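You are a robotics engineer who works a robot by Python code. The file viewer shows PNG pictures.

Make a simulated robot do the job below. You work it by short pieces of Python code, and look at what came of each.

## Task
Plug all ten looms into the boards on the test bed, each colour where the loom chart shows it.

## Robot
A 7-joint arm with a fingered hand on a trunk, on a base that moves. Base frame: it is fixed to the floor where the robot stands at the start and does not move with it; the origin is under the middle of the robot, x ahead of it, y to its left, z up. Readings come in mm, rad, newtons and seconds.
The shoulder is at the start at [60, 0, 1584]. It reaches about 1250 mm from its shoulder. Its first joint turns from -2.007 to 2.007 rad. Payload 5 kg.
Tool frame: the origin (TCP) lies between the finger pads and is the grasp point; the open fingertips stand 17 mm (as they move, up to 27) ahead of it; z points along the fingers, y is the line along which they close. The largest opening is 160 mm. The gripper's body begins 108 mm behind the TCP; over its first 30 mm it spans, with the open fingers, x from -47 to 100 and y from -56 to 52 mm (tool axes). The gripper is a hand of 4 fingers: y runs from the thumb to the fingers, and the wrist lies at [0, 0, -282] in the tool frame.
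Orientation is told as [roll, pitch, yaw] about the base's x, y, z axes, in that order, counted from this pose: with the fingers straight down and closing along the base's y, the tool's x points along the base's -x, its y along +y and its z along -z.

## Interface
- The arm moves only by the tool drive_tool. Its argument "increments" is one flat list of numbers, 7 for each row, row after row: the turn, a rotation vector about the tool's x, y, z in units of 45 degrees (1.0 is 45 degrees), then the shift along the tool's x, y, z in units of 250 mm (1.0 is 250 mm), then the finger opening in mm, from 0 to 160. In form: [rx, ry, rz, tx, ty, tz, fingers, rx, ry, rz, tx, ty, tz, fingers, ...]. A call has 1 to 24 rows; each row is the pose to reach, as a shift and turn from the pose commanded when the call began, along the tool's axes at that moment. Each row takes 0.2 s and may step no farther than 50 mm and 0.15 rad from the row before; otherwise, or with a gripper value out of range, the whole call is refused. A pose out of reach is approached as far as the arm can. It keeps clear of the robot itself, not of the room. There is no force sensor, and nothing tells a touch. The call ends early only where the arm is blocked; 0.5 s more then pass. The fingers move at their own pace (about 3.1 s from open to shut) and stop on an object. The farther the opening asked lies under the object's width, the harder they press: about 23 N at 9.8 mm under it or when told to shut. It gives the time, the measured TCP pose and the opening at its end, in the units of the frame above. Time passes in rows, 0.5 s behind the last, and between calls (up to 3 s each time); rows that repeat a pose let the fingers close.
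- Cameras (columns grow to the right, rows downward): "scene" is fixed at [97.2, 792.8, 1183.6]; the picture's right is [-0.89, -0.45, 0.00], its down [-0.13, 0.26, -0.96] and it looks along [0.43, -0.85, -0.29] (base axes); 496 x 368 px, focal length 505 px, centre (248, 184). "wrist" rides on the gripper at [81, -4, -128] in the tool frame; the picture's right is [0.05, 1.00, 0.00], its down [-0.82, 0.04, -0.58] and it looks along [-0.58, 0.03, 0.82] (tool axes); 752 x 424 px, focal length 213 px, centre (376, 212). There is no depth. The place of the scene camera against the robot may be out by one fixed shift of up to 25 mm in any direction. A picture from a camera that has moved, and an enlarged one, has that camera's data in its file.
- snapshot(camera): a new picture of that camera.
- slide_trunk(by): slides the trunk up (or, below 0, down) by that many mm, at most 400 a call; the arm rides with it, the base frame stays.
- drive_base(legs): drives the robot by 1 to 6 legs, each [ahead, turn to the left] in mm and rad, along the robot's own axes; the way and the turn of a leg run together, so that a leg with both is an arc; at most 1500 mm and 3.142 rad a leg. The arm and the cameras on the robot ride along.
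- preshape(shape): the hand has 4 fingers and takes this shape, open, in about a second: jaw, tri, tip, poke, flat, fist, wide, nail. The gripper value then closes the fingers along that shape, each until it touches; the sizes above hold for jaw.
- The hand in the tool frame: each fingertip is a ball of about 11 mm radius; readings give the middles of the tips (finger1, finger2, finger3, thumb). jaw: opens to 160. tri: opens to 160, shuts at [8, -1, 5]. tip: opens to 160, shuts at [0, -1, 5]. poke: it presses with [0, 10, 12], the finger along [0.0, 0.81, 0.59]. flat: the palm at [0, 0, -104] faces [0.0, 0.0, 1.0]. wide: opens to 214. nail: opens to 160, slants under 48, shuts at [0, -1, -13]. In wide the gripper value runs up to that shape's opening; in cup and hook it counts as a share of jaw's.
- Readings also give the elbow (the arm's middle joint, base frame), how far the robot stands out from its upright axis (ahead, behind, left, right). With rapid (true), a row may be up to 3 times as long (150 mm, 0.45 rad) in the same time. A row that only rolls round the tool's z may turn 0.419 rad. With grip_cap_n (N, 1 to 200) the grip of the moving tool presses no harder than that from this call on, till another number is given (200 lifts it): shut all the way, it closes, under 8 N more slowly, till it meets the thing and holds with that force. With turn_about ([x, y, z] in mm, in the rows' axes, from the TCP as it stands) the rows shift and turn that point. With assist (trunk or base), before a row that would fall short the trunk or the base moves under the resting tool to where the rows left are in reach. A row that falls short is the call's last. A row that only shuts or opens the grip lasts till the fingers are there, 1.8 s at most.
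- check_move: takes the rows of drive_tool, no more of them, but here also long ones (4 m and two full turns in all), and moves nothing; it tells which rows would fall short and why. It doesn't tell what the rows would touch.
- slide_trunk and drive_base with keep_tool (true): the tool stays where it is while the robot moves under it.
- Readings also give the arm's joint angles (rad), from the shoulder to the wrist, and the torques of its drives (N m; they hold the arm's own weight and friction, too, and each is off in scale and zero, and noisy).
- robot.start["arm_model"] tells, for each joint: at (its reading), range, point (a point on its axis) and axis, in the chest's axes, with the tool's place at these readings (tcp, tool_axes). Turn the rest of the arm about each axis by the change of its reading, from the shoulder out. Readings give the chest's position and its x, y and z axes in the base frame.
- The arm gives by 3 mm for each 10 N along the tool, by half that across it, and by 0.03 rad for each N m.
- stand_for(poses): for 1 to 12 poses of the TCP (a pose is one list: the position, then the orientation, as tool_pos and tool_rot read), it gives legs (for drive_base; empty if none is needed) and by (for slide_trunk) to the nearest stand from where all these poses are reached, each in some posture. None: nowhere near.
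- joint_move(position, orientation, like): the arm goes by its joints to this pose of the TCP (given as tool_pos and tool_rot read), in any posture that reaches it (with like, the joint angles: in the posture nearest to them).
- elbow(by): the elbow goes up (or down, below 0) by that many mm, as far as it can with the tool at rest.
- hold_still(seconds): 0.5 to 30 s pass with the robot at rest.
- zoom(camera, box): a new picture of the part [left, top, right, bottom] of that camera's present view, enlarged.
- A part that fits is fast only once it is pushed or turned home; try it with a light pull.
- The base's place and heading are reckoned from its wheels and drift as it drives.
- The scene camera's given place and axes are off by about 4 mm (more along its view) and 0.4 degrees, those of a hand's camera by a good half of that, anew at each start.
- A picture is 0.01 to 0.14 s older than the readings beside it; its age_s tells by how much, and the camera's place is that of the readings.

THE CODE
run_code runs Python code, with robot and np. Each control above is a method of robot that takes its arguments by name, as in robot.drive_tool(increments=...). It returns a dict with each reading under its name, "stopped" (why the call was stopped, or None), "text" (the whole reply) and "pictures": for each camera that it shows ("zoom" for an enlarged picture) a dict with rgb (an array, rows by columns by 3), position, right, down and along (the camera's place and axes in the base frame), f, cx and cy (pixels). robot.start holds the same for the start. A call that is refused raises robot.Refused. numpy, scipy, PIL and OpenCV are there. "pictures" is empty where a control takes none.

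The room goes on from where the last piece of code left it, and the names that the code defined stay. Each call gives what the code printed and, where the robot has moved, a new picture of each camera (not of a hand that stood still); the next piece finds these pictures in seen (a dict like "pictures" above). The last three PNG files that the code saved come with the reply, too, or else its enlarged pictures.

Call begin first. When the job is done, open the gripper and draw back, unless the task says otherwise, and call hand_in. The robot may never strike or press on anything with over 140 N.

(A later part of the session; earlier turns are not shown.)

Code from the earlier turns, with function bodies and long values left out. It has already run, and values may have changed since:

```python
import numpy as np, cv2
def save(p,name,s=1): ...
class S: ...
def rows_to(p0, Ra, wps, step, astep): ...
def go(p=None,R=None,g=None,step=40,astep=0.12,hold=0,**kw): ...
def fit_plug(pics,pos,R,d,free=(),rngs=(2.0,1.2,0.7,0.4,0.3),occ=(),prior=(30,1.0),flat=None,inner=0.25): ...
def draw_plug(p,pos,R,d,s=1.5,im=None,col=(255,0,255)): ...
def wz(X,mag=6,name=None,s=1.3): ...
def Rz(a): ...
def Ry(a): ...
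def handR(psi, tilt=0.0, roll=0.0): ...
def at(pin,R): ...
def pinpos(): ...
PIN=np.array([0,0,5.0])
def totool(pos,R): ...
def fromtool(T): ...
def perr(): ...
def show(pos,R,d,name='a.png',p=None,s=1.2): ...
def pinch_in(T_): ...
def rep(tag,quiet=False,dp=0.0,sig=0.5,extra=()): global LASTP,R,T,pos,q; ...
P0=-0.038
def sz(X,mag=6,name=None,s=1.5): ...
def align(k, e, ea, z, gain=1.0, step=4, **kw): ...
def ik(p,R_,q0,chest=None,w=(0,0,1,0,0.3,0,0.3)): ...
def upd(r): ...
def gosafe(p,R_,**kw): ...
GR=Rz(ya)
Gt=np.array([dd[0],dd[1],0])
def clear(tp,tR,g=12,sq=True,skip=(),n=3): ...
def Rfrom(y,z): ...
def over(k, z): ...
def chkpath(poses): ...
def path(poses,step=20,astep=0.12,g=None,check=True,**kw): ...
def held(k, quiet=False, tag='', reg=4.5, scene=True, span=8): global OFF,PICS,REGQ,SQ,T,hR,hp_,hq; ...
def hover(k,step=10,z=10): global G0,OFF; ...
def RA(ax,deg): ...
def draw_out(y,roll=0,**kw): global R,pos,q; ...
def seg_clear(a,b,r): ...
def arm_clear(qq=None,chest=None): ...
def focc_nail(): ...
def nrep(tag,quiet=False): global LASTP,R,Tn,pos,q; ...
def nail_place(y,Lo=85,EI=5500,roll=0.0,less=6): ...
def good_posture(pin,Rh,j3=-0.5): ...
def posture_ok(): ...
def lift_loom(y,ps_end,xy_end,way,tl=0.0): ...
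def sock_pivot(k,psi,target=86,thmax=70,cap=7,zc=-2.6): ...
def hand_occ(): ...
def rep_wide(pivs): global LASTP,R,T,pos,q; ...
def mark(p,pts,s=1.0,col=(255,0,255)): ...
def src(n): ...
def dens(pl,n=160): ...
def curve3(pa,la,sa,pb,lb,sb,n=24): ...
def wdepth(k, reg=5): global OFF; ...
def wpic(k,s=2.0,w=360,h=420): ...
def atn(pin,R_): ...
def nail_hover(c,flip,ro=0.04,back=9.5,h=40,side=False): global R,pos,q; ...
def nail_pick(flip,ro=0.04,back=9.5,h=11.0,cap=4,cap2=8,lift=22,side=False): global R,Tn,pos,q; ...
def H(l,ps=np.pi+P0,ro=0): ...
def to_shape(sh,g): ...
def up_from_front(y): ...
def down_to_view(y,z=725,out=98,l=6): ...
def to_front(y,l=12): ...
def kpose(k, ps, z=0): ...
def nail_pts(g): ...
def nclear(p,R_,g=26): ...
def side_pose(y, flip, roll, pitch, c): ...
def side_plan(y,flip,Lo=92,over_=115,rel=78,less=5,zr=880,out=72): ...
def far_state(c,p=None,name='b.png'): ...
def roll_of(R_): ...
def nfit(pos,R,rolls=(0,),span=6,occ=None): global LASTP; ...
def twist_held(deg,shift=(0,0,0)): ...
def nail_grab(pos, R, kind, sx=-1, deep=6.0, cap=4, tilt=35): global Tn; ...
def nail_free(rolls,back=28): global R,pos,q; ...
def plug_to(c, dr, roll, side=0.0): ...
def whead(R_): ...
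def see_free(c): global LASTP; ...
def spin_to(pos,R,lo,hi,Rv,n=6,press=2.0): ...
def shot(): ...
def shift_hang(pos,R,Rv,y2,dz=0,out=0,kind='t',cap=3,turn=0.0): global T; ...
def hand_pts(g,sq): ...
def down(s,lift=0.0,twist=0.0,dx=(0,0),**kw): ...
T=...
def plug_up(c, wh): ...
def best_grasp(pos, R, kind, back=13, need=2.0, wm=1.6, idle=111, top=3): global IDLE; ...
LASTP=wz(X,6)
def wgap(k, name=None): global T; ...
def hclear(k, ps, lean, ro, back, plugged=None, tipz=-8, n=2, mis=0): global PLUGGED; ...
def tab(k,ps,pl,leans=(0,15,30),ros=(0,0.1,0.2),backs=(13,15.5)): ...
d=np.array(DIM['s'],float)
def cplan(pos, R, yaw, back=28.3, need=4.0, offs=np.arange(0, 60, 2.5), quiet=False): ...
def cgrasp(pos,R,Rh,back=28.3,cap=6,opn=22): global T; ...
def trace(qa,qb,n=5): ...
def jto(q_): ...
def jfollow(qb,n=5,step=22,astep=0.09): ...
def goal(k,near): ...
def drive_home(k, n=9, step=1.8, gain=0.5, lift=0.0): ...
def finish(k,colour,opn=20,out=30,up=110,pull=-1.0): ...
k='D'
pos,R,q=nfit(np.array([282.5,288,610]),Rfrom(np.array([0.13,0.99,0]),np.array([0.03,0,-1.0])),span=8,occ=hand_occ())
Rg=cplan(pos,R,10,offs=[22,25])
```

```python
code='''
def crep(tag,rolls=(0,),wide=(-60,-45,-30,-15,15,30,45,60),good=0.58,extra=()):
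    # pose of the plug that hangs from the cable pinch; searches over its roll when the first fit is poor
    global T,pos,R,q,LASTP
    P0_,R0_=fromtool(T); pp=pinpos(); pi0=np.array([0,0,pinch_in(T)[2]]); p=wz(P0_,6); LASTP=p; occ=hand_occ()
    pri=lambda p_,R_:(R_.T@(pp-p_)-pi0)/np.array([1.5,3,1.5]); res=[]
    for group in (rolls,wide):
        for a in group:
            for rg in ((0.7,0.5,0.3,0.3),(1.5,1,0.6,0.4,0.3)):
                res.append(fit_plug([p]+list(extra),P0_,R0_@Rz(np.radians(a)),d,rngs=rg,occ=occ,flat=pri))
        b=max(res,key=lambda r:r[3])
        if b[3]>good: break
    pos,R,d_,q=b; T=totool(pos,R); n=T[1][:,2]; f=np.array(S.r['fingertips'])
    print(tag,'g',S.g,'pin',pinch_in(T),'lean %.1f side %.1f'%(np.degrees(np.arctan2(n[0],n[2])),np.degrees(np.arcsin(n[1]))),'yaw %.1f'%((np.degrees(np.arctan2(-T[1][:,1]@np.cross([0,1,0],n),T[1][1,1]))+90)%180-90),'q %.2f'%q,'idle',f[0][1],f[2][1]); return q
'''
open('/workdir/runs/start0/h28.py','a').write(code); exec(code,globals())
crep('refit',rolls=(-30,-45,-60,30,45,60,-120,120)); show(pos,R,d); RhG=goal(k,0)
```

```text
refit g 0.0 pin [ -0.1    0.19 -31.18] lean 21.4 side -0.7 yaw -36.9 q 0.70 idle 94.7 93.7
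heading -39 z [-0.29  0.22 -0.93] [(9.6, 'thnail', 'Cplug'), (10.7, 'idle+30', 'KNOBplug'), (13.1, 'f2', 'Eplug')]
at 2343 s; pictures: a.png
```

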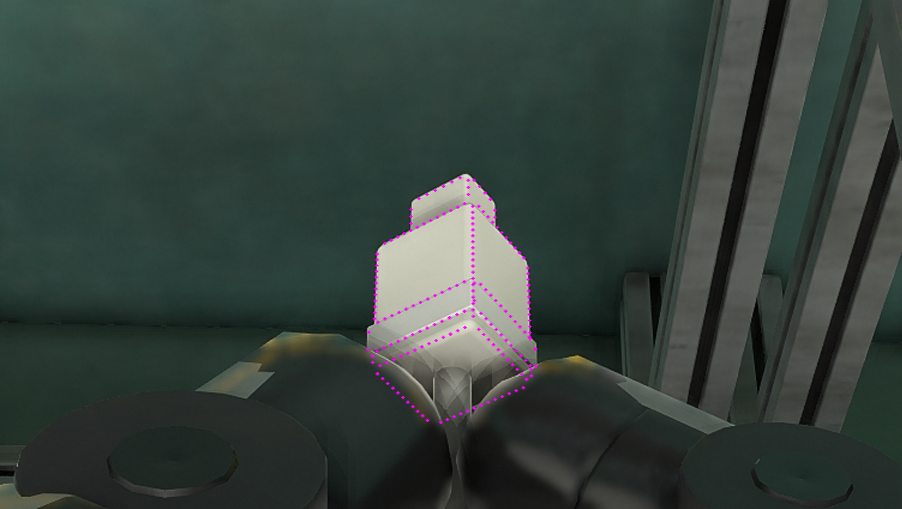

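```python
code='''
def simpath(poses):
    qq=np.array(S.r['joint angles']); p0,R0_=S.cp,S.cR
    for p,R_ in poses:
        for pp,Rq,_ in rows_to(p0,R0_,[(np.array(p,float),R_,0)],15,0.06):
            qq,e=ik(GR.T@(pp-Gt),GR.T@Rq,qq,w=(0.5,0.5,1,0.5,0.3,0.3,0.3))
        print('  ',(p+R_@PIN).round(0),qq.round(2),'' if e<0.3 else 'SHORT %.1f'%e); p0,R0_=p,R_
def W(pin,lean,ps,ro=0):
    Rq=handR(np.radians(ps),-np.radians(lean),ro); return at(pin,Rq),Rq
'''
open('/workdir/runs/start0/h28.py','a').write(code); exec(code,globals())
go(g=0,hold=3,grip_cap_n=13,quiet=True); crep('cap13')
A=[W([250,285,720],14,178,-0.1),W([258,280,800],6,182,-0.25),W([290,250,900],0,190,-0.25)]
B=[W([350,170,965],5,225,-0.1),W([420,110,965],12,262,0),W([470,90,940],20,310,0)]
simpath(A+B); print(chkpath(A+B)[:200])
for p_,R_ in A: print(clear(p_,R_,1,True,n=1))
```

```text
cap13 g 0.0 pin [ -0.09   0.13 -31.14] lean 21.4 side -1.0 yaw -35.7 q 0.69 idle 94.7 93.7
   [250. 285. 720.] [-0.54  1.36  0.25  2.05 -2.25  0.61  1.33] 
   [258. 280. 800.] [-0.56  1.18  0.25  2.05 -1.6   0.49  0.66] 
   [290. 250. 900.] [-0.44  0.97  0.27  2.12 -1.23  0.48  0.06] 
   [350. 170. 965.] [-0.18  0.79  0.22  2.28 -1.76  0.21 -0.29] 
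   [420. 110. 965.] [-0.11  0.82 -0.01  2.11 -2.21 -0.27 -0.68] 
   [470.  90. 940.] [-0.05  0.98 -0.02  1.78 -2.66 -0.67 -1.1 ] 
every row is in reach
fingertips at the last pose, as now bent (base frame): [[414.0, 11.0, 931.0], [458.0, 88.0, 938.0], [377.0, 54.0, 952.0], [476.0, 102.0, 941.0]]
[(28.8, 'idle-30', 'bench')]
[(22.3, 'idle-30', 'bench')]
[(68.8, 'idle-30', 'sink')]
at 2344 s; pictures: scene, wrist, 3017_zoom.png
```

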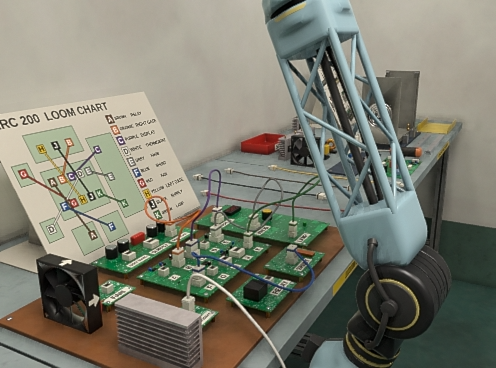

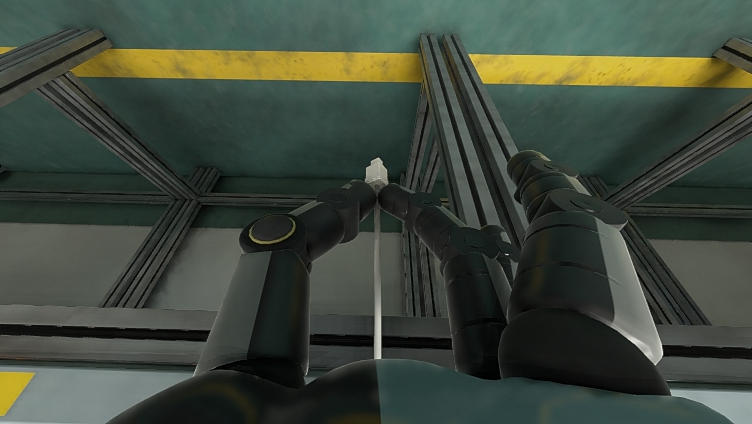

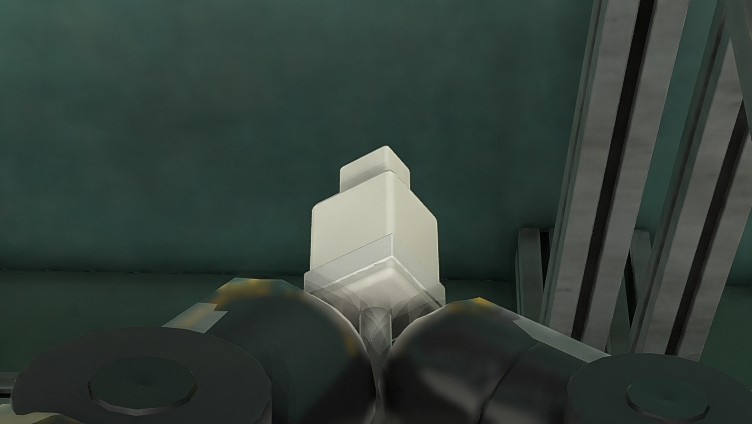

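```python
A=[W([250,285,720],14,178,-0.1),W([258,280,800],6,182,-0.25),W([285,255,900],-10,190,-0.2)]
B=[W([345,180,965],-12,220,0.05),W([410,120,965],0,262,0.22),W([465,95,940],16,305,0.1)]
simpath(A+B+[(at([520,86,880],RhG),RhG),(at([547,84,843],RhG),RhG)]); print(chkpath(A+B)[:200])
for p_,R_ in A: print(clear(p_,R_,1,True,n=1))
```

```text
[250. 285. 720.] [-0.54  1.36  0.25  2.05 -2.25  0.61  1.33] 
   [258. 280. 800.] [-0.56  1.18  0.25  2.05 -1.6   0.49  0.66] 
   [285. 255. 900.] [-0.33  1.01  0.34  2.04 -0.85  0.55 -0.36] 
   [345. 180. 965.] [-0.05  0.89  0.4   2.05 -0.66  0.57 -1.33] 
   [410. 120. 965.] [ 0.19  0.94  0.47  1.94 -0.56  0.62 -2.36] 
   [465.  95. 940.] [ 0.57  1.26  0.89  1.78 -0.94  0.88 -2.99] 
   [520.  86. 880.] [ 0.74  1.85  1.41  1.67 -1.57  1.44 -2.99] SHORT 21.5
   [547.  84. 843.] [ 0.7   1.82  1.33  1.61 -1.57  1.34 -2.99] SHORT 26.5
every row is in reach
fingertips at the last pose, as now bent (base frame): [[402.0, 20.0, 943.0], [453.0, 94.0, 939.0], [370.0, 68.0, 960.0], [472.0, 106.0, 939.0]]
[(28.8, 'idle-30', 'bench')]
[(22.3, 'idle-30', 'bench')]
[(73.4, 'idle-30', 'sink')]
at 2344 s; pictures: scene, wrist
```

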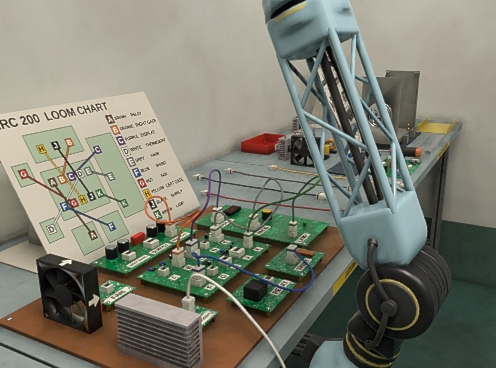

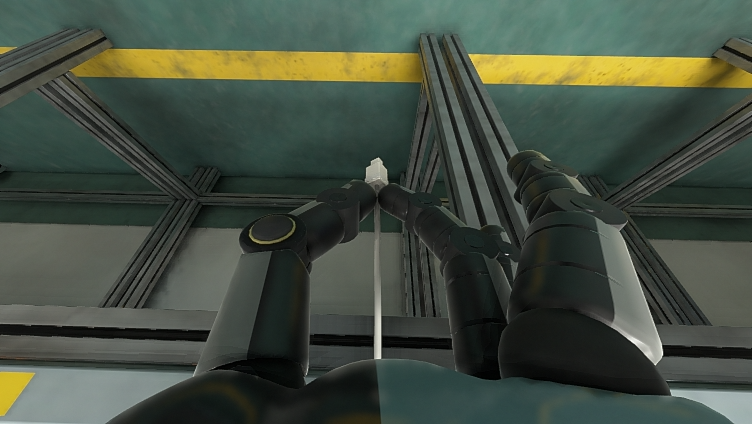

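```python
A=[W([250,285,720],14,178,-0.1),W([258,280,800],6,182,-0.2),W([290,250,900],6,192,-0.15)]
B=[W([350,170,965],14,225,-0.05),W([420,110,965],18,262,-0.05),W([470,90,940],20,305,0)]
E_=[(at([520,86,880],RhG),RhG),(at([547,84,843],RhG),RhG)]
simpath(A+B+E_); tx=chkpath(A+B+E_); print(tx[:300])
path(A,step=14,astep=0.06); crep('up'); print(S.r['joint angles']); show(pos,R,d)
```

```text
[250. 285. 720.] [-0.54  1.36  0.25  2.05 -2.25  0.61  1.33] 
   [258. 280. 800.] [-0.55  1.17  0.24  2.08 -1.72  0.44  0.76] 
   [290. 250. 900.] [-0.45  0.94  0.22  2.22 -1.73  0.36  0.51] 
   [350. 170. 965.] [-0.06  0.8   0.27  2.36 -2.73  0.25  0.59] 
   [420. 110. 965.] [ 0.28  0.87  0.38  2.16 -2.85 -0.08 -0.21] 
   [470.  90. 940.] [ 0.1   0.98  0.15  1.8  -2.85 -0.6  -0.88] 
   [520.  86. 880.] [-0.02  1.16  0.03  1.51 -2.85 -0.79 -1.1 ] 
   [547.  84. 843.] [-0.02  1.26  0.02  1.38 -2.85 -0.83 -1.1 ] 
every row is in reach
fingertips at the last pose, as now bent (base frame): [[507.0, -2.0, 834.0], [536.0, 82.0, 840.0], [463.0, 33.0, 856.0], [551.0, 99.0, 843.0]]
up g 0.0 pin [  0.46   0.61 -31.66] lean 22.8 side 2.7 yaw -15.9 q 0.60 idle 94.7 93.7
[-0.782, 0.929, -0.103, 2.218, -1.808, 0.094, 0.705]
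at 2349 s; pictures: scene, wrist, a.png
```

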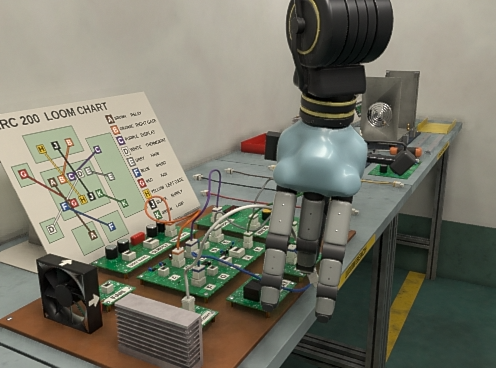

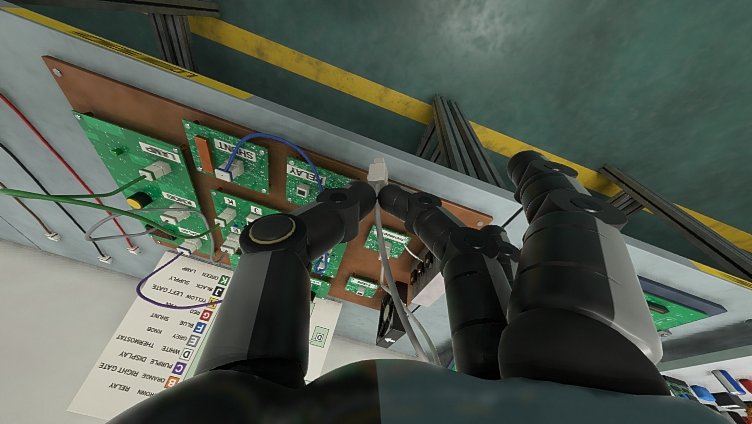

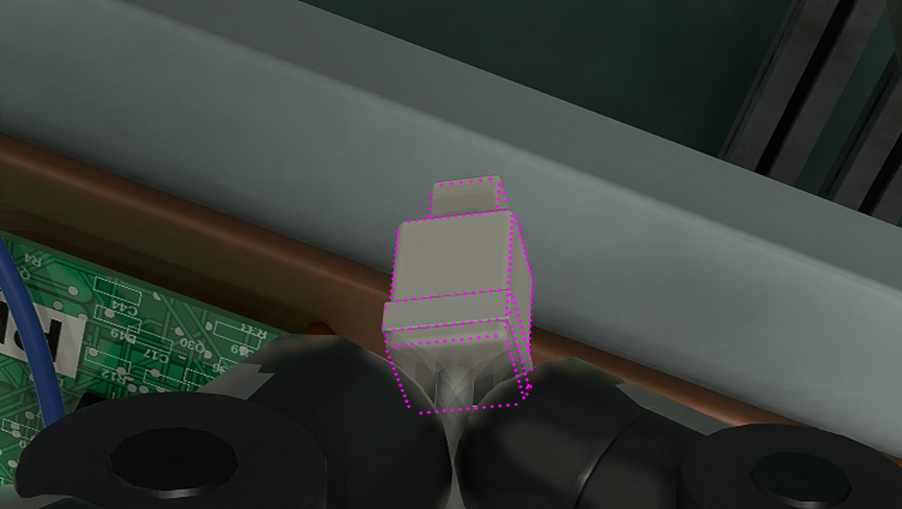

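```python
path(B[:2],step=14,astep=0.07); crep('mid'); print(S.r['joint angles'])
path(B[2:],step=12,astep=0.07); crep('near'); print(S.r['joint angles']); show(pos,R,d); RhG=goal(k,-20)
pb=sz([490,150,890],2.2,'b.png',2)
```

```text
mid g 0.0 pin [  1.46   1.06 -32.17] lean 28.4 side 1.9 yaw -23.9 q 0.66 idle 94.7 93.7
[0.236, 0.874, 0.356, 2.149, -2.646, -0.089, -0.41]
near g 0.0 pin [ -0.33   0.29 -30.92] lean 24.5 side 1.7 yaw 0.9 q 0.74 idle 94.7 93.7
[-0.007, 0.977, 0.052, 1.792, -2.716, -0.623, -0.984]
heading -1 z [-0.41  0.04 -0.91] [(9.8, 'th', 'Cplug'), (10.6, 'f2', 'Eplug'), (14.9, 'idle+30', 'DISPLAYplug')]
at 2357 s; pictures: scene, wrist, a.png, b.png
```

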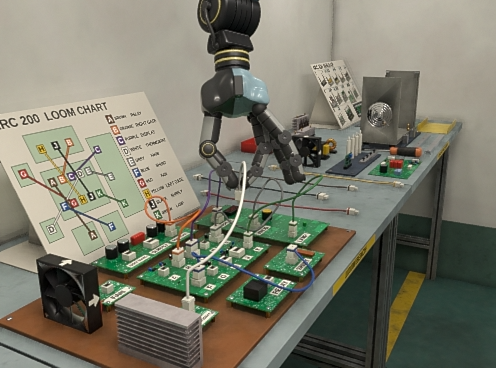

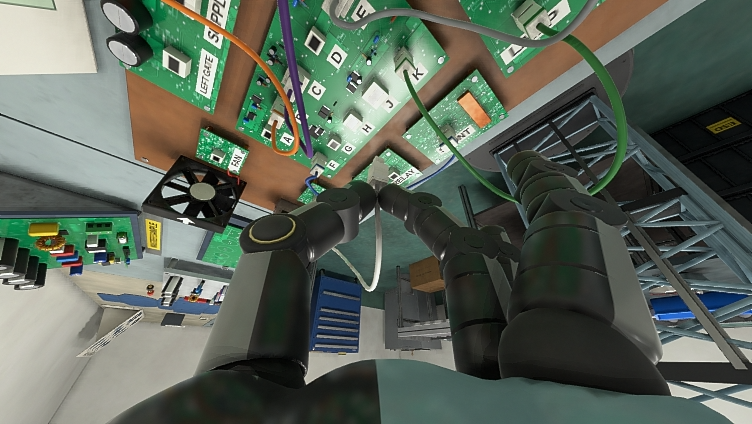

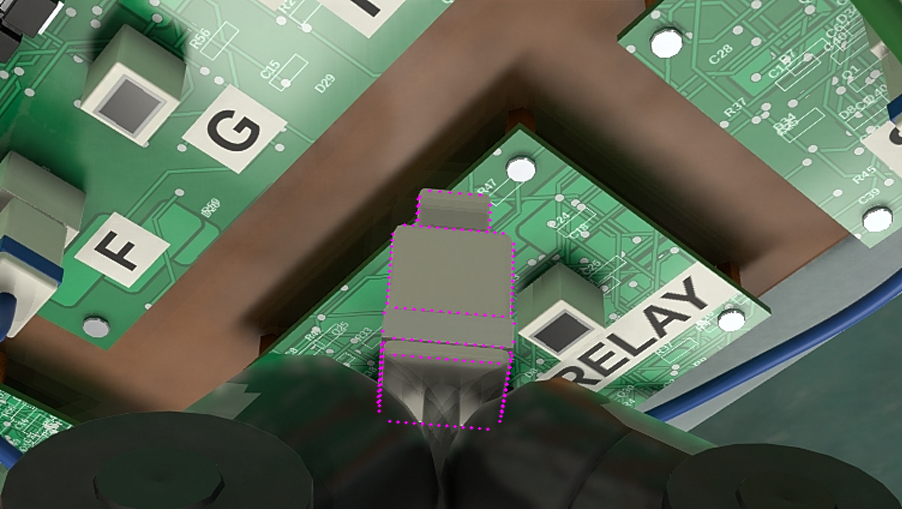

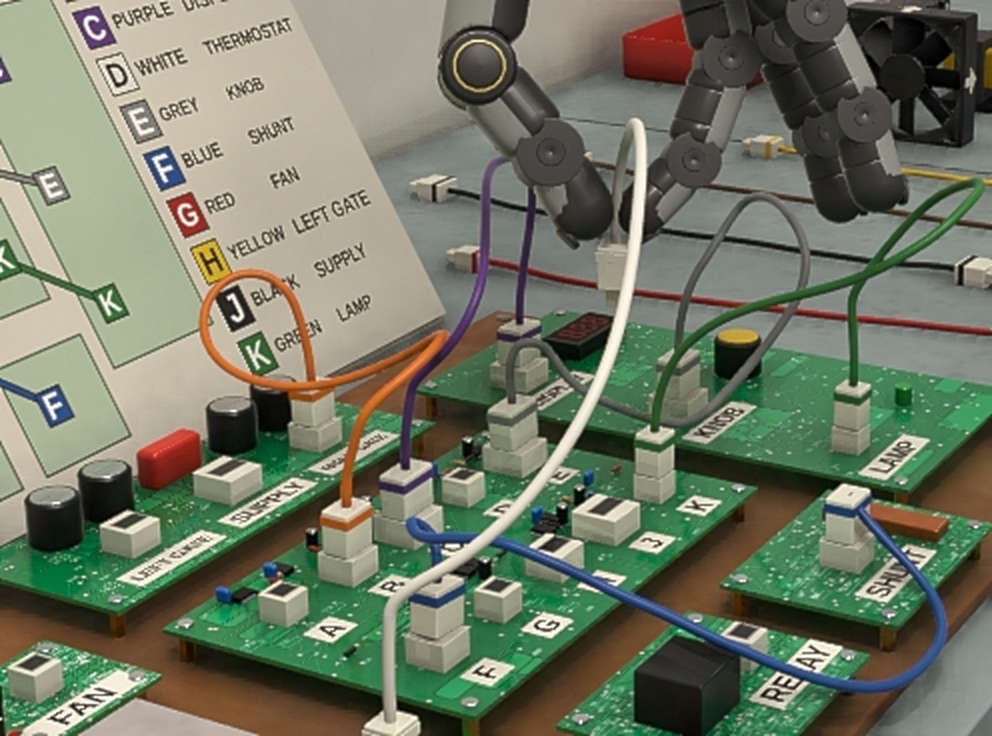

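```python
def pyaw():
    Rp=fromtool(T)[1]; return (np.degrees(np.arctan2(-Rp[0,1],Rp[1,1])-P0)+90)%180-90
for pin,ps in (([490,88,915],335),([505,86,895],360)):
    path([W(pin,24,ps)],step=8,astep=0.06); crep('ps %d'%ps,rolls=(0,15,-15)); print('   plug yaw %.1f'%pyaw(),S.r['joint angles'])
show(pos,R,d); pb=sz([510,120,880],3,'b.png',2)
```

```text
ps 335 g 0.0 pin [ -0.04   0.37 -30.83] lean 23.7 side 1.2 yaw 2.6 q 0.83 idle 94.7 93.7
   plug yaw -25.4 [-0.208, 1.108, -0.171, 1.566, -2.691, -0.909, -1.422]
ps 360 g 0.0 pin [  0.5    0.19 -31.39] lean 22.5 side -0.4 yaw 4.3 q 0.54 idle 94.7 93.7
   plug yaw -2.2 [-0.403, 1.22, -0.393, 1.443, -2.627, -1.026, -1.81]
at 2365 s; pictures: scene, wrist, a.png, b.png
```

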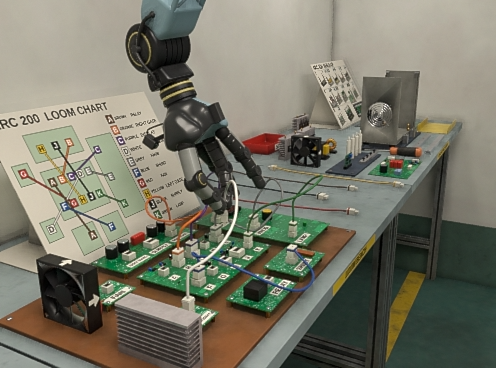

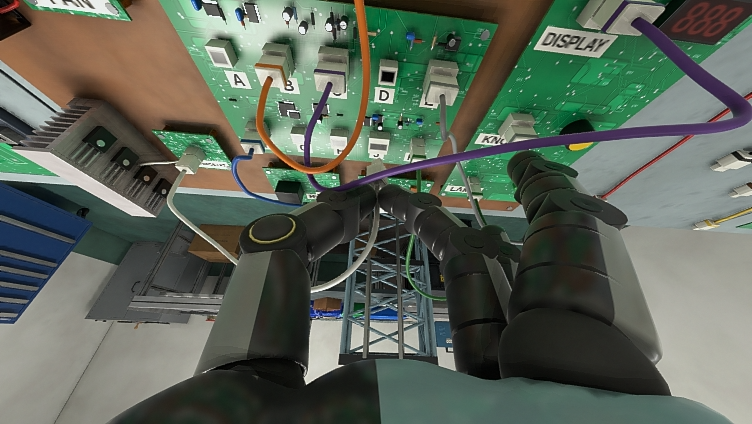

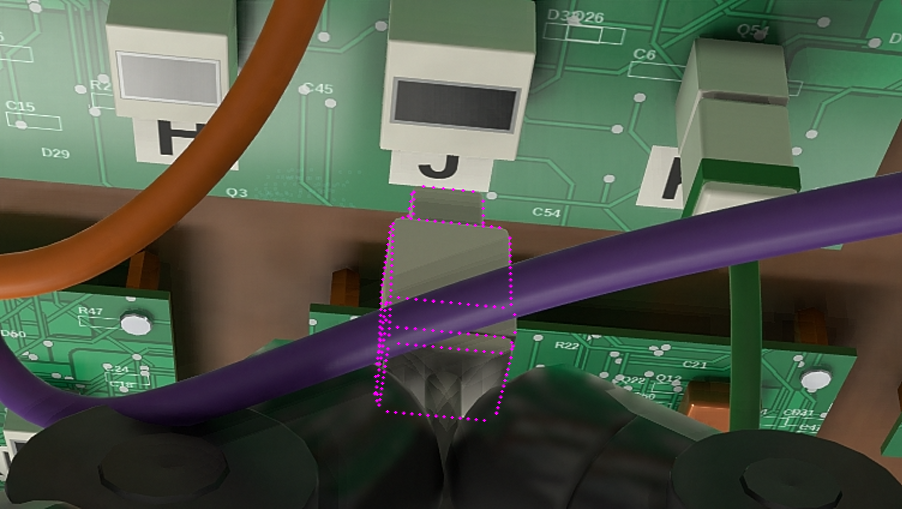

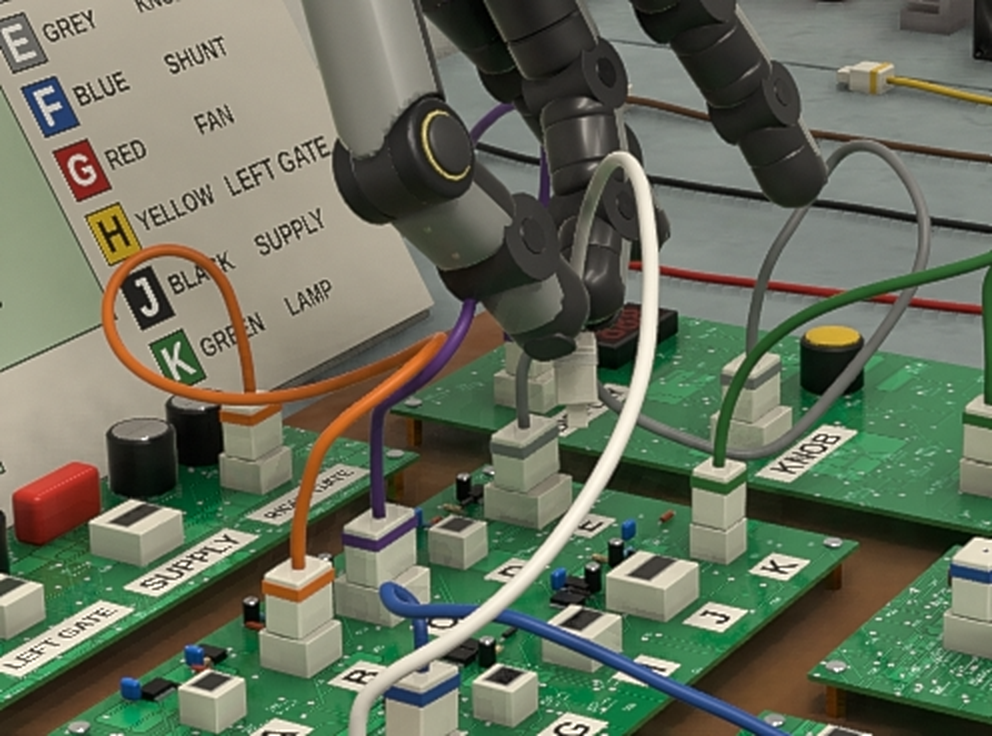

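```python
RhG=goal(k,0)
path([(at([512,85,868],RhG),RhG)],step=6); crep('low')
p,Rh=over(k,14); path([(p,Rh)],step=5); crep('over'); print('   plug yaw %.1f'%pyaw(),S.r['joint angles'],perr())
show(pos,R,d); pb=sz([540,100,850],4,'b.png',2)
```

```text
heading 2 z [-0.38 -0.02 -0.92] [(9.7, 'th', 'Cplug'), (11.6, 'f2', 'Eplug'), (12.8, 'idle+30', 'DISPLAYplug')]
low g 0.0 pin [  0.36   0.2  -31.8 ] lean 21.7 side -0.8 yaw -19.2 q 0.55 idle 94.7 93.7
over g 0.0 pin [ -1.01   0.1  -30.32] lean 22.9 side 0.3 yaw 1.8 q 0.59 idle 94.7 93.7
   plug yaw -21.0 [-0.405, 1.325, -0.508, 1.335, -2.361, -1.084, -1.632] (array([ 0.75,  0.86, -2.91]), array([0.01, 0.  , 0.01]))
at 2370 s; pictures: scene, wrist, a.png, b.png
```

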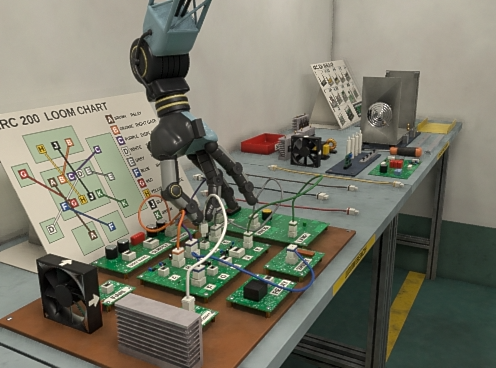

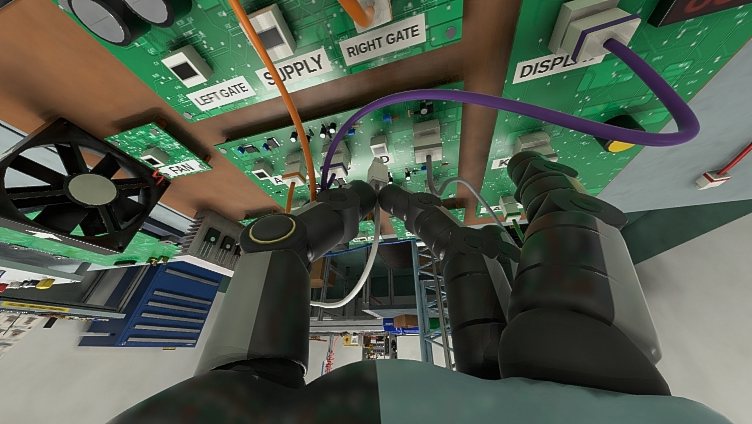

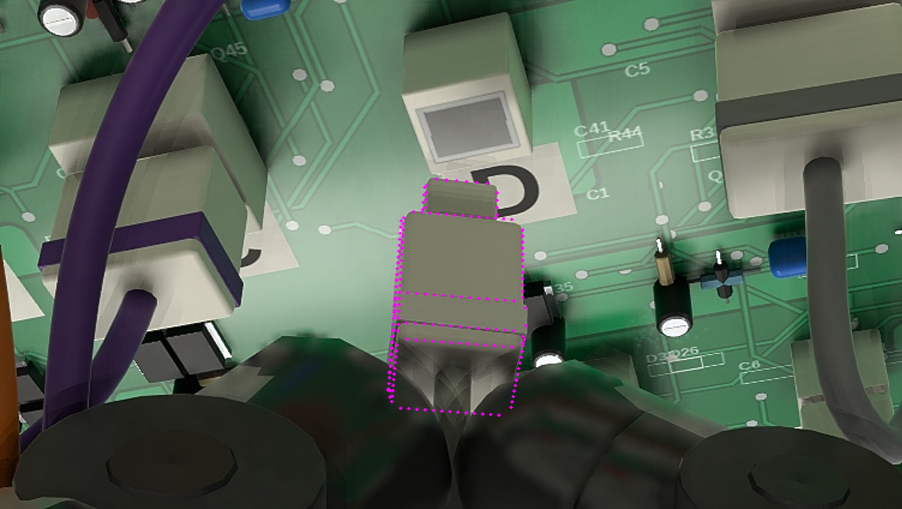

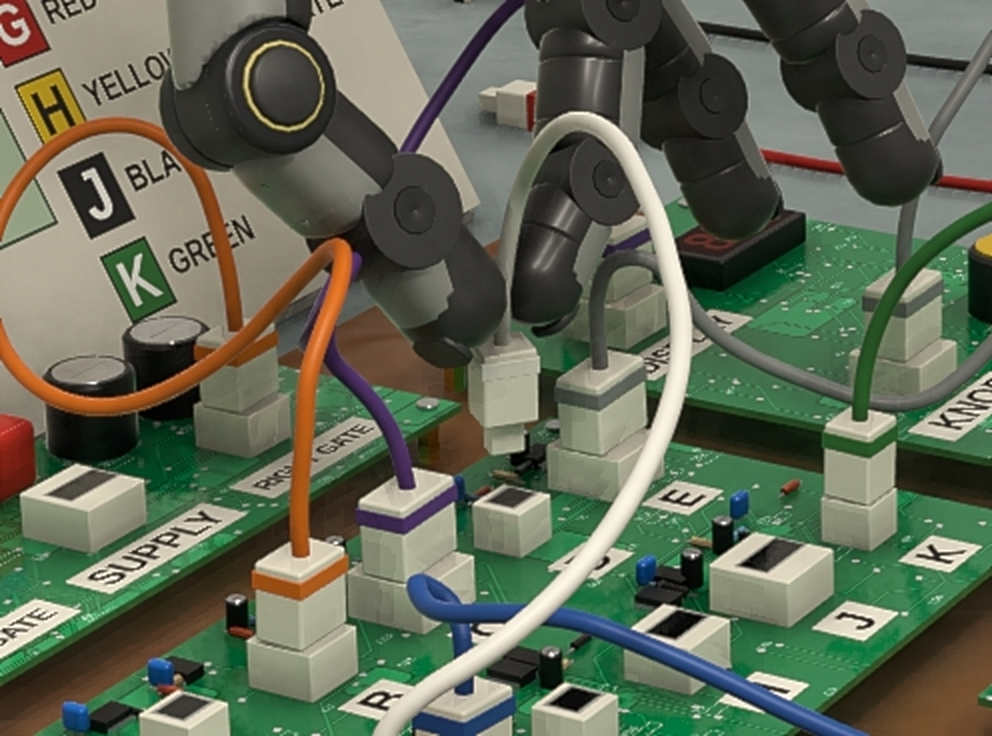

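```python
p,Rh=over(k,14); path([(p,Rh)],step=5,astep=0.05); crep('over'); print('   plug yaw %.1f'%pyaw(),perr()); assert abs(pyaw())<8
e,ea=hover(k,z=12)
save(draw_plug(PICS[0],hp_,hR,d,1.2),'a.png'); save(draw_plug(PICS[1],hp_,hR,d,1.5),'b.png')
```

```text
over g 0.0 pin [  0.53   0.16 -31.41] lean 22.6 side -0.2 yaw 10.2 q 0.70 idle 94.7 93.7
   plug yaw -8.4 (array([ 0.23,  0.95, -1.49]), array([ 0.01,  0.  , -0.  ]))
Traceback (most recent call last):
  File "code401", line 1, in <module>
    p,Rh=over(k,14); path([(p,Rh)],step=5,astep=0.05); crep('over'); print('   plug yaw %.1f'%pyaw(),perr()); assert abs(pyaw())<8
                                                                                                                     ^^^^^^^^^^^^^
AssertionError
at 2373 s; pictures: scene, wrist, 3053_zoom.png
```

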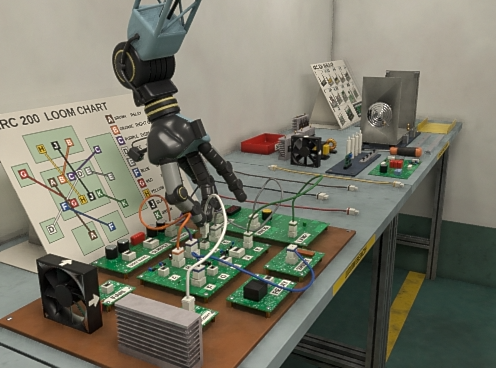

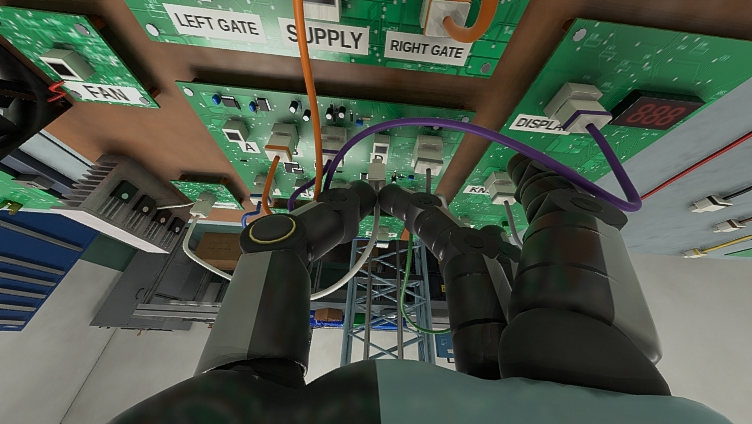

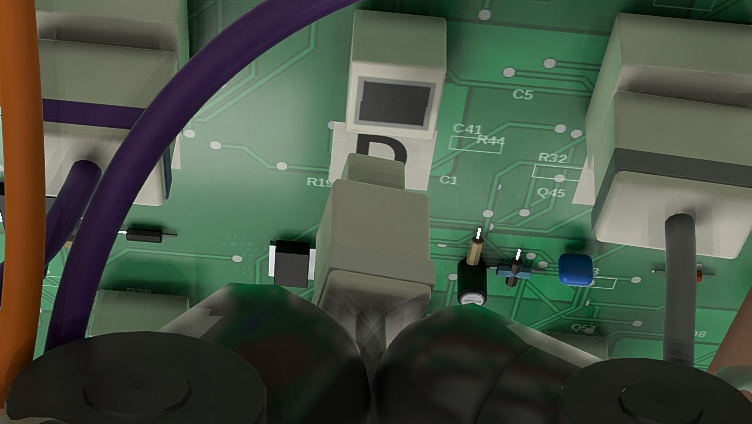

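```python
for i in range(4):
    p,Rh=over(k,13); path([(p,Rh)],step=5,astep=0.05); crep('over',rolls=(0,10,-10)); print('   plug yaw %.1f'%pyaw(),S.r['joint angles'])
    if abs(pyaw())<2.5: break
assert abs(pyaw())<4
e,ea=hover(k,z=11)
save(draw_plug(PICS[0],hp_,hR,d,1.2),'a.png'); save(draw_plug(PICS[1],hp_,hR,d,1.5),'b.png')
```

```text
over g 0.0 pin [  0.79   0.42 -32.25] lean 21.6 side -0.8 yaw -23.2 q 0.67 idle 94.7 93.7
   plug yaw 33.4 [-0.487, 1.354, -0.559, 1.288, -2.496, -1.103, -1.97]
over g 0.0 pin [  0.92   0.26 -31.6 ] lean 24.1 side 1.1 yaw 8.4 q 0.75 idle 94.7 93.7
   plug yaw -31.6 [-0.435, 1.33, -0.564, 1.356, -2.281, -1.101, -1.616]
over g 0.0 pin [ -0.12   0.09 -30.88] lean 22.2 side -1.0 yaw -1.7 q 0.71 idle 94.7 93.7
   plug yaw 10.1 [-0.464, 1.368, -0.552, 1.251, -2.489, -1.155, -1.951]
over g 0.0 pin [  0.94   0.32 -31.84] lean 22.9 side -0.4 yaw -21.1 q 0.68 idle 94.7 93.7
   plug yaw 19.3 [-0.468, 1.354, -0.564, 1.297, -2.423, -1.117, -1.836]
Traceback (most recent call last):
  File "code402", line 4, in <module>
    assert abs(pyaw())<4
           ^^^^^^^^^^^^^
AssertionError
at 2385 s; pictures: scene, wrist, 3060_zoom.png, 3063_zoom.png, 3066_zoom.png
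```

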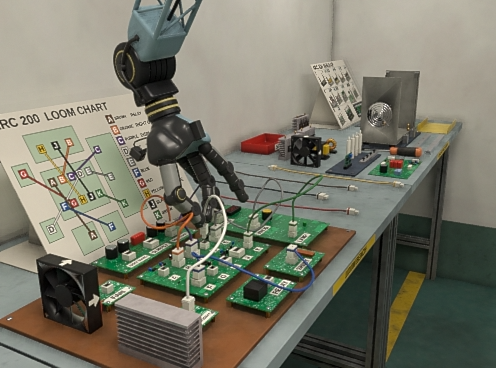

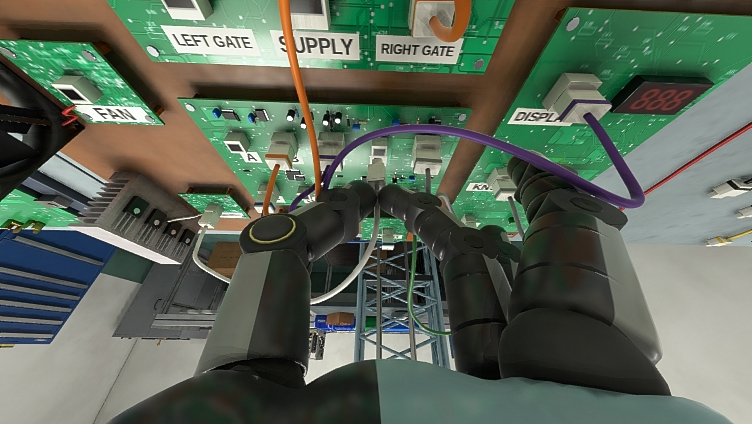

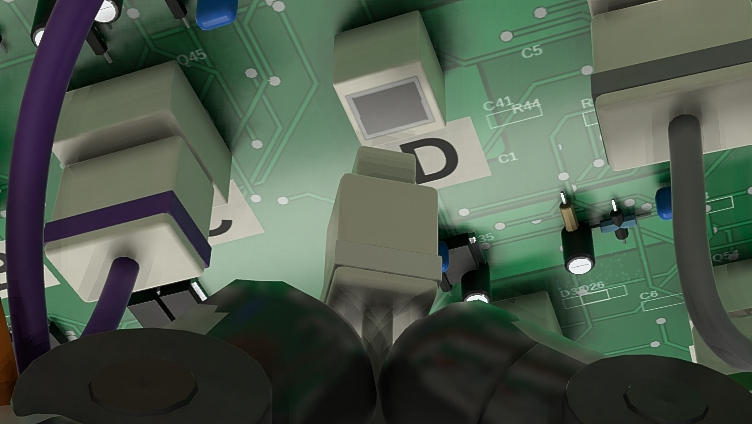

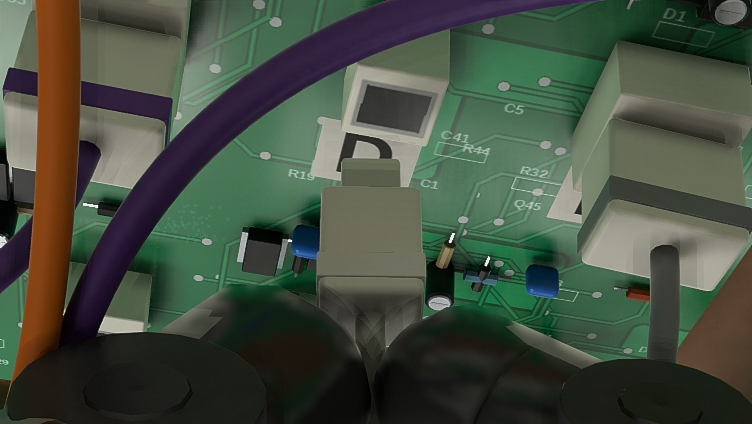

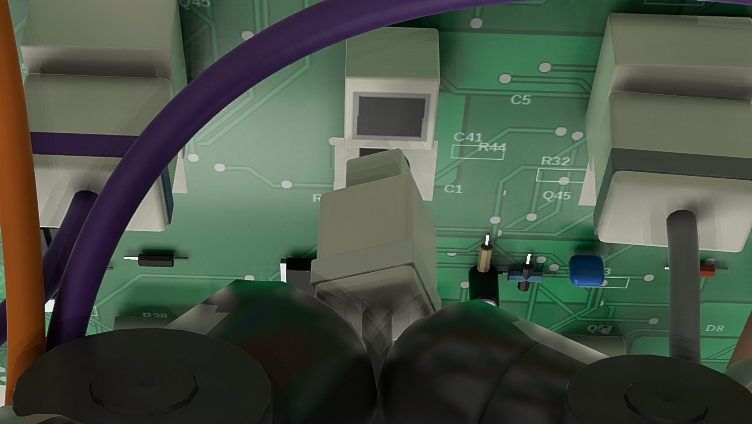

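```python
for i in range(7):
    upd(robot.hold_still(seconds=0.5+0.13*i)); crep('t %.1f'%S.r['time'],rolls=(0,15,-15,30,-30))
show(pos,R,d); print(S.r['fingertips'])
```

```text
t 2386.8 g 0.0 pin [ -0.1    0.19 -30.88] lean 22.6 side -0.1 yaw -2.3 q 0.73 idle 94.7 93.7
t 2387.4 g 0.0 pin [ -0.1    0.16 -30.86] lean 22.6 side -0.3 yaw -0.9 q 0.73 idle 94.7 93.7
t 2388.2 g 0.0 pin [ -0.26   0.19 -30.75] lean 22.5 side -0.3 yaw 0.1 q 0.80 idle 94.7 93.7
t 2389.1 g 0.0 pin [ -0.32   0.21 -30.69] lean 22.5 side -0.2 yaw 0.7 q 0.76 idle 94.7 93.7
t 2390.1 g 0.0 pin [ -0.26   0.22 -30.74] lean 22.5 side -0.2 yaw 1.1 q 0.75 idle 94.7 93.7
t 2391.2 g 0.0 pin [ -0.2    0.23 -30.79] lean 22.6 side -0.2 yaw 1.4 q 0.78 idle 94.7 93.7
t 2392.5 g 0.0 pin [ -0.18   0.2  -30.8 ] lean 22.6 side -0.3 yaw 1.4 q 0.78 idle 94.7 93.7
[[29.8, 94.7, 4.0], [0.0, 10.1, 8.2], [-30.1, 93.7, 4.0], [0.2, -13.7, 5.2]]
at 2393 s; pictures: scene, wrist, a.png
```

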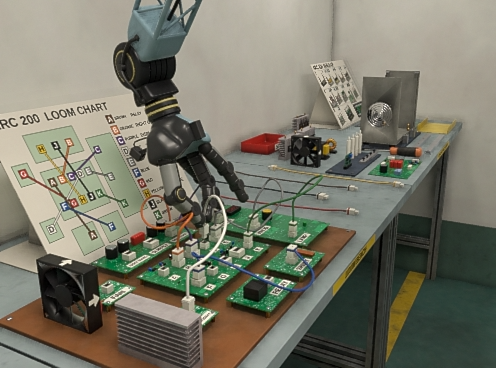

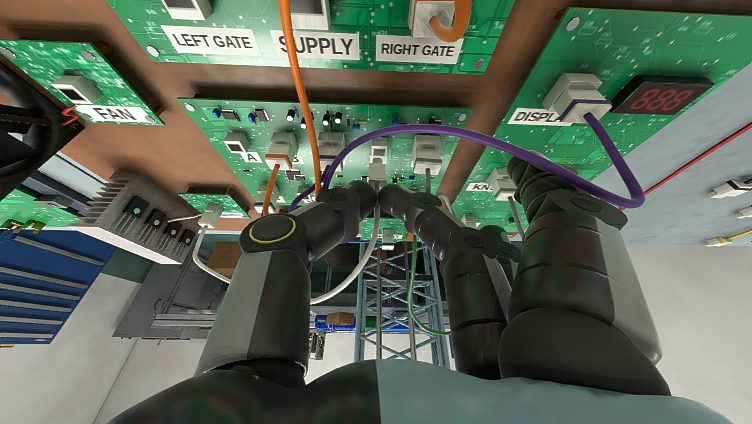

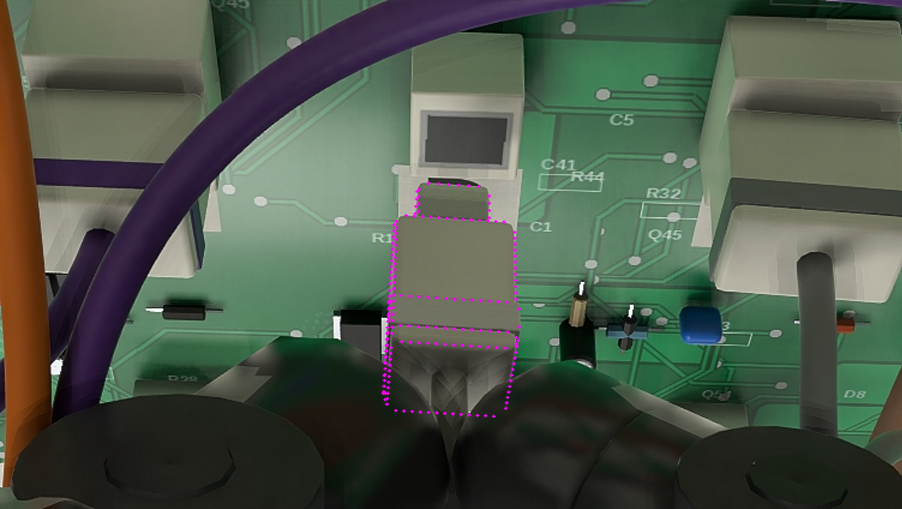

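```python
code='''
def pyaw():
    Rp=fromtool(T)[1]; return (np.degrees(np.arctan2(-Rp[0,1],Rp[1,1])-P0)+90)%180-90
def settle(tag='',n=4):
    # waits till the plug in the cable pinch has stopped twisting
    last=None
    for i in range(n):
        upd(robot.hold_still(seconds=0.9)); import io,contextlib; buf=io.StringIO()
        with contextlib.redirect_stdout(buf): crep(tag,rolls=(0,12,-12))
        if last is not None and abs(pyaw()-last)<1.2: break
        last=pyaw()
    print(buf.getvalue().strip(),'| world %.1f'%pyaw())
'''
open('/workdir/runs/start0/h28.py','a').write(code); exec(code,globals())
OFF=np.zeros(3); p,Rh=over(k,11); gosafe(p,Rh,step=4,astep=0.04,quiet=True); settle('11'); G0=perr()[0]
e,ea=held(k,reg=6); assert hq>0.5
align(k,e,ea,4.5); settle('4.5'); e,ea=held(k,span=5); print(perr()[0])
save(draw_plug(PICS[0],hp_,hR,d,1.2),'a.png'); save(draw_plug(PICS[1],hp_,hR,d,1.5),'b.png')
```

```text
11 g 0.0 pin [  0.66   0.4  -31.72] lean 22.5 side -0.6 yaw -31.7 q 0.65 idle 94.7 93.7 | world 33.1
 tip [-1.47  1.34  7.29] ang [-0.4 -0.3 34. ] q 0.65 reg 22 23 dq 1.38 pin [  0.83   0.94 -31.86] piv 67 OFF [ 0.31 -1.46  2.64] g 0.0
4.5 g 0.0 pin [  1.69  -0.08 -32.18] lean 24.9 side 1.2 yaw 16.3 q 0.69 idle 94.7 93.7 | world -48.8
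 tip [1.3  0.23 4.75] ang [ -1.6  -1.8 -48.9] q 0.69 reg 12 9 dq 1.24 pin [  1.82  -0.1  -32.26] piv 65 OFF [-0.75 -2.73  1.95] g 0.0
[ 0.25  1.47 -2.46]
at 2405 s; pictures: scene, wrist, a.png, b.png
```

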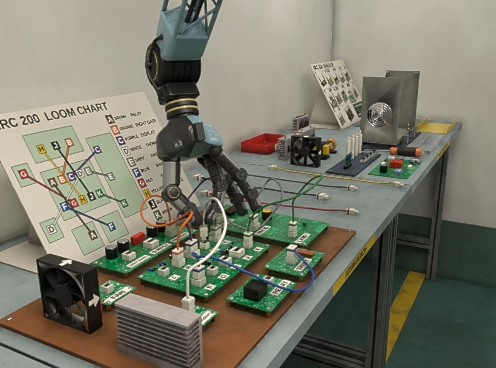

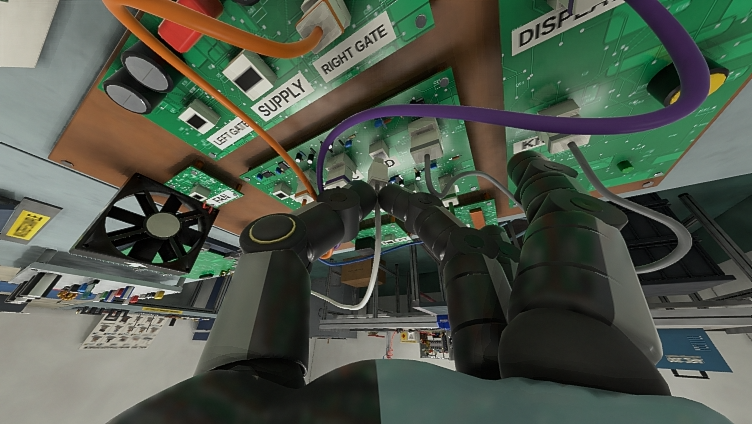

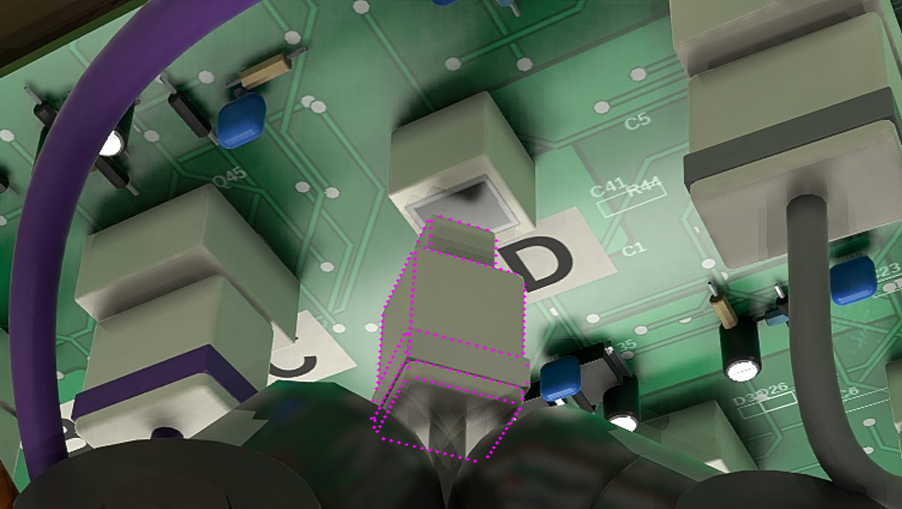

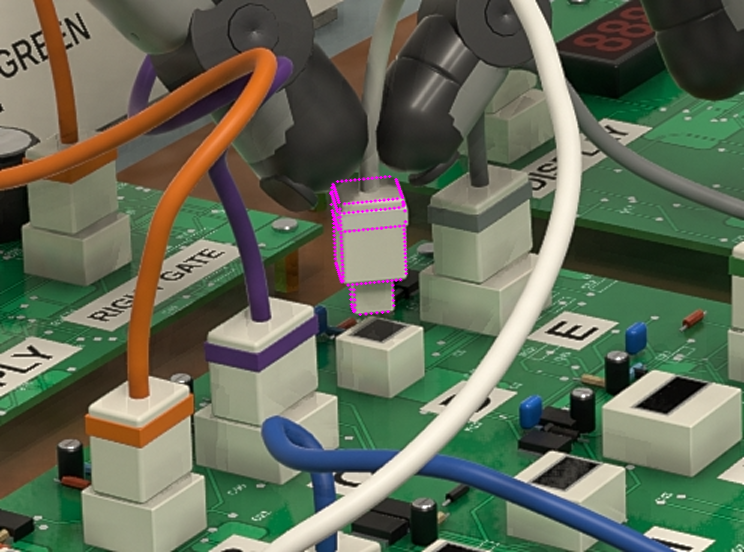

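```python
def T0(lean=22.6,back=31.0):
    Rq=Ry(np.radians(lean)); return (PIN+Rq@np.array([0,-0.2,back]),Rq)
print(T[1],T0()[1]); Tq=T; T=T0(); p,Rh=over(k,4.0); T=Tq
gosafe(p+OFF*[1,1,1],Rh,step=3,astep=0.05,quiet=True)
for i in range(5):
    upd(robot.hold_still(seconds=0.7)); crep('t %.1f'%S.r['time'],rolls=(0,20,-20,40,-40)); print('     world %.1f'%pyaw())
e,ea=held(k,span=5)
save(draw_plug(PICS[0],hp_,hR,d,1.2),'a.png'); save(draw_plug(PICS[1],hp_,hR,d,1.5),'b.png')
```

```text
[[ 0.87 -0.26  0.42]
 [ 0.28  0.96  0.02]
 [-0.41  0.1   0.91]] [[ 0.92  0.    0.38]
 [ 0.    1.    0.  ]
 [-0.38  0.    0.92]]
t 2409.1 g 0.0 pin [  0.43   0.04 -31.36] lean 22.5 side -0.8 yaw -8.9 q 0.75 idle 94.7 93.7
     world 8.9
t 2411.9 g 0.0 pin [  0.83   0.5  -31.85] lean 22.7 side -0.6 yaw -31.9 q 0.66 idle 94.7 93.7
     world 31.9
t 2412.6 g 0.0 pin [  0.97   0.56 -31.99] lean 22.7 side -0.7 yaw -32.1 q 0.64 idle 94.7 93.7
     world 32.1
t 2413.3 g 0.0 pin [  0.99   0.57 -32.01] lean 22.7 side -0.7 yaw -32.1 q 0.63 idle 94.7 93.7
     world 32.1
t 2414.0 g 0.0 pin [  0.99   0.57 -32.02] lean 22.7 side -0.7 yaw -32.1 q 0.66 idle 94.7 93.7
     world 32.1
 tip [-2.13 -1.38  2.81] ang [-0.1 -0.6 32.8] q 0.66 reg 3 9 dq 1.61 pin [  1.19   1.09 -32.17] piv 67 OFF [ 0.27 -1.27  1.95] g 0.0
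at 2414 s; pictures: scene, wrist, a.png, b.png
```

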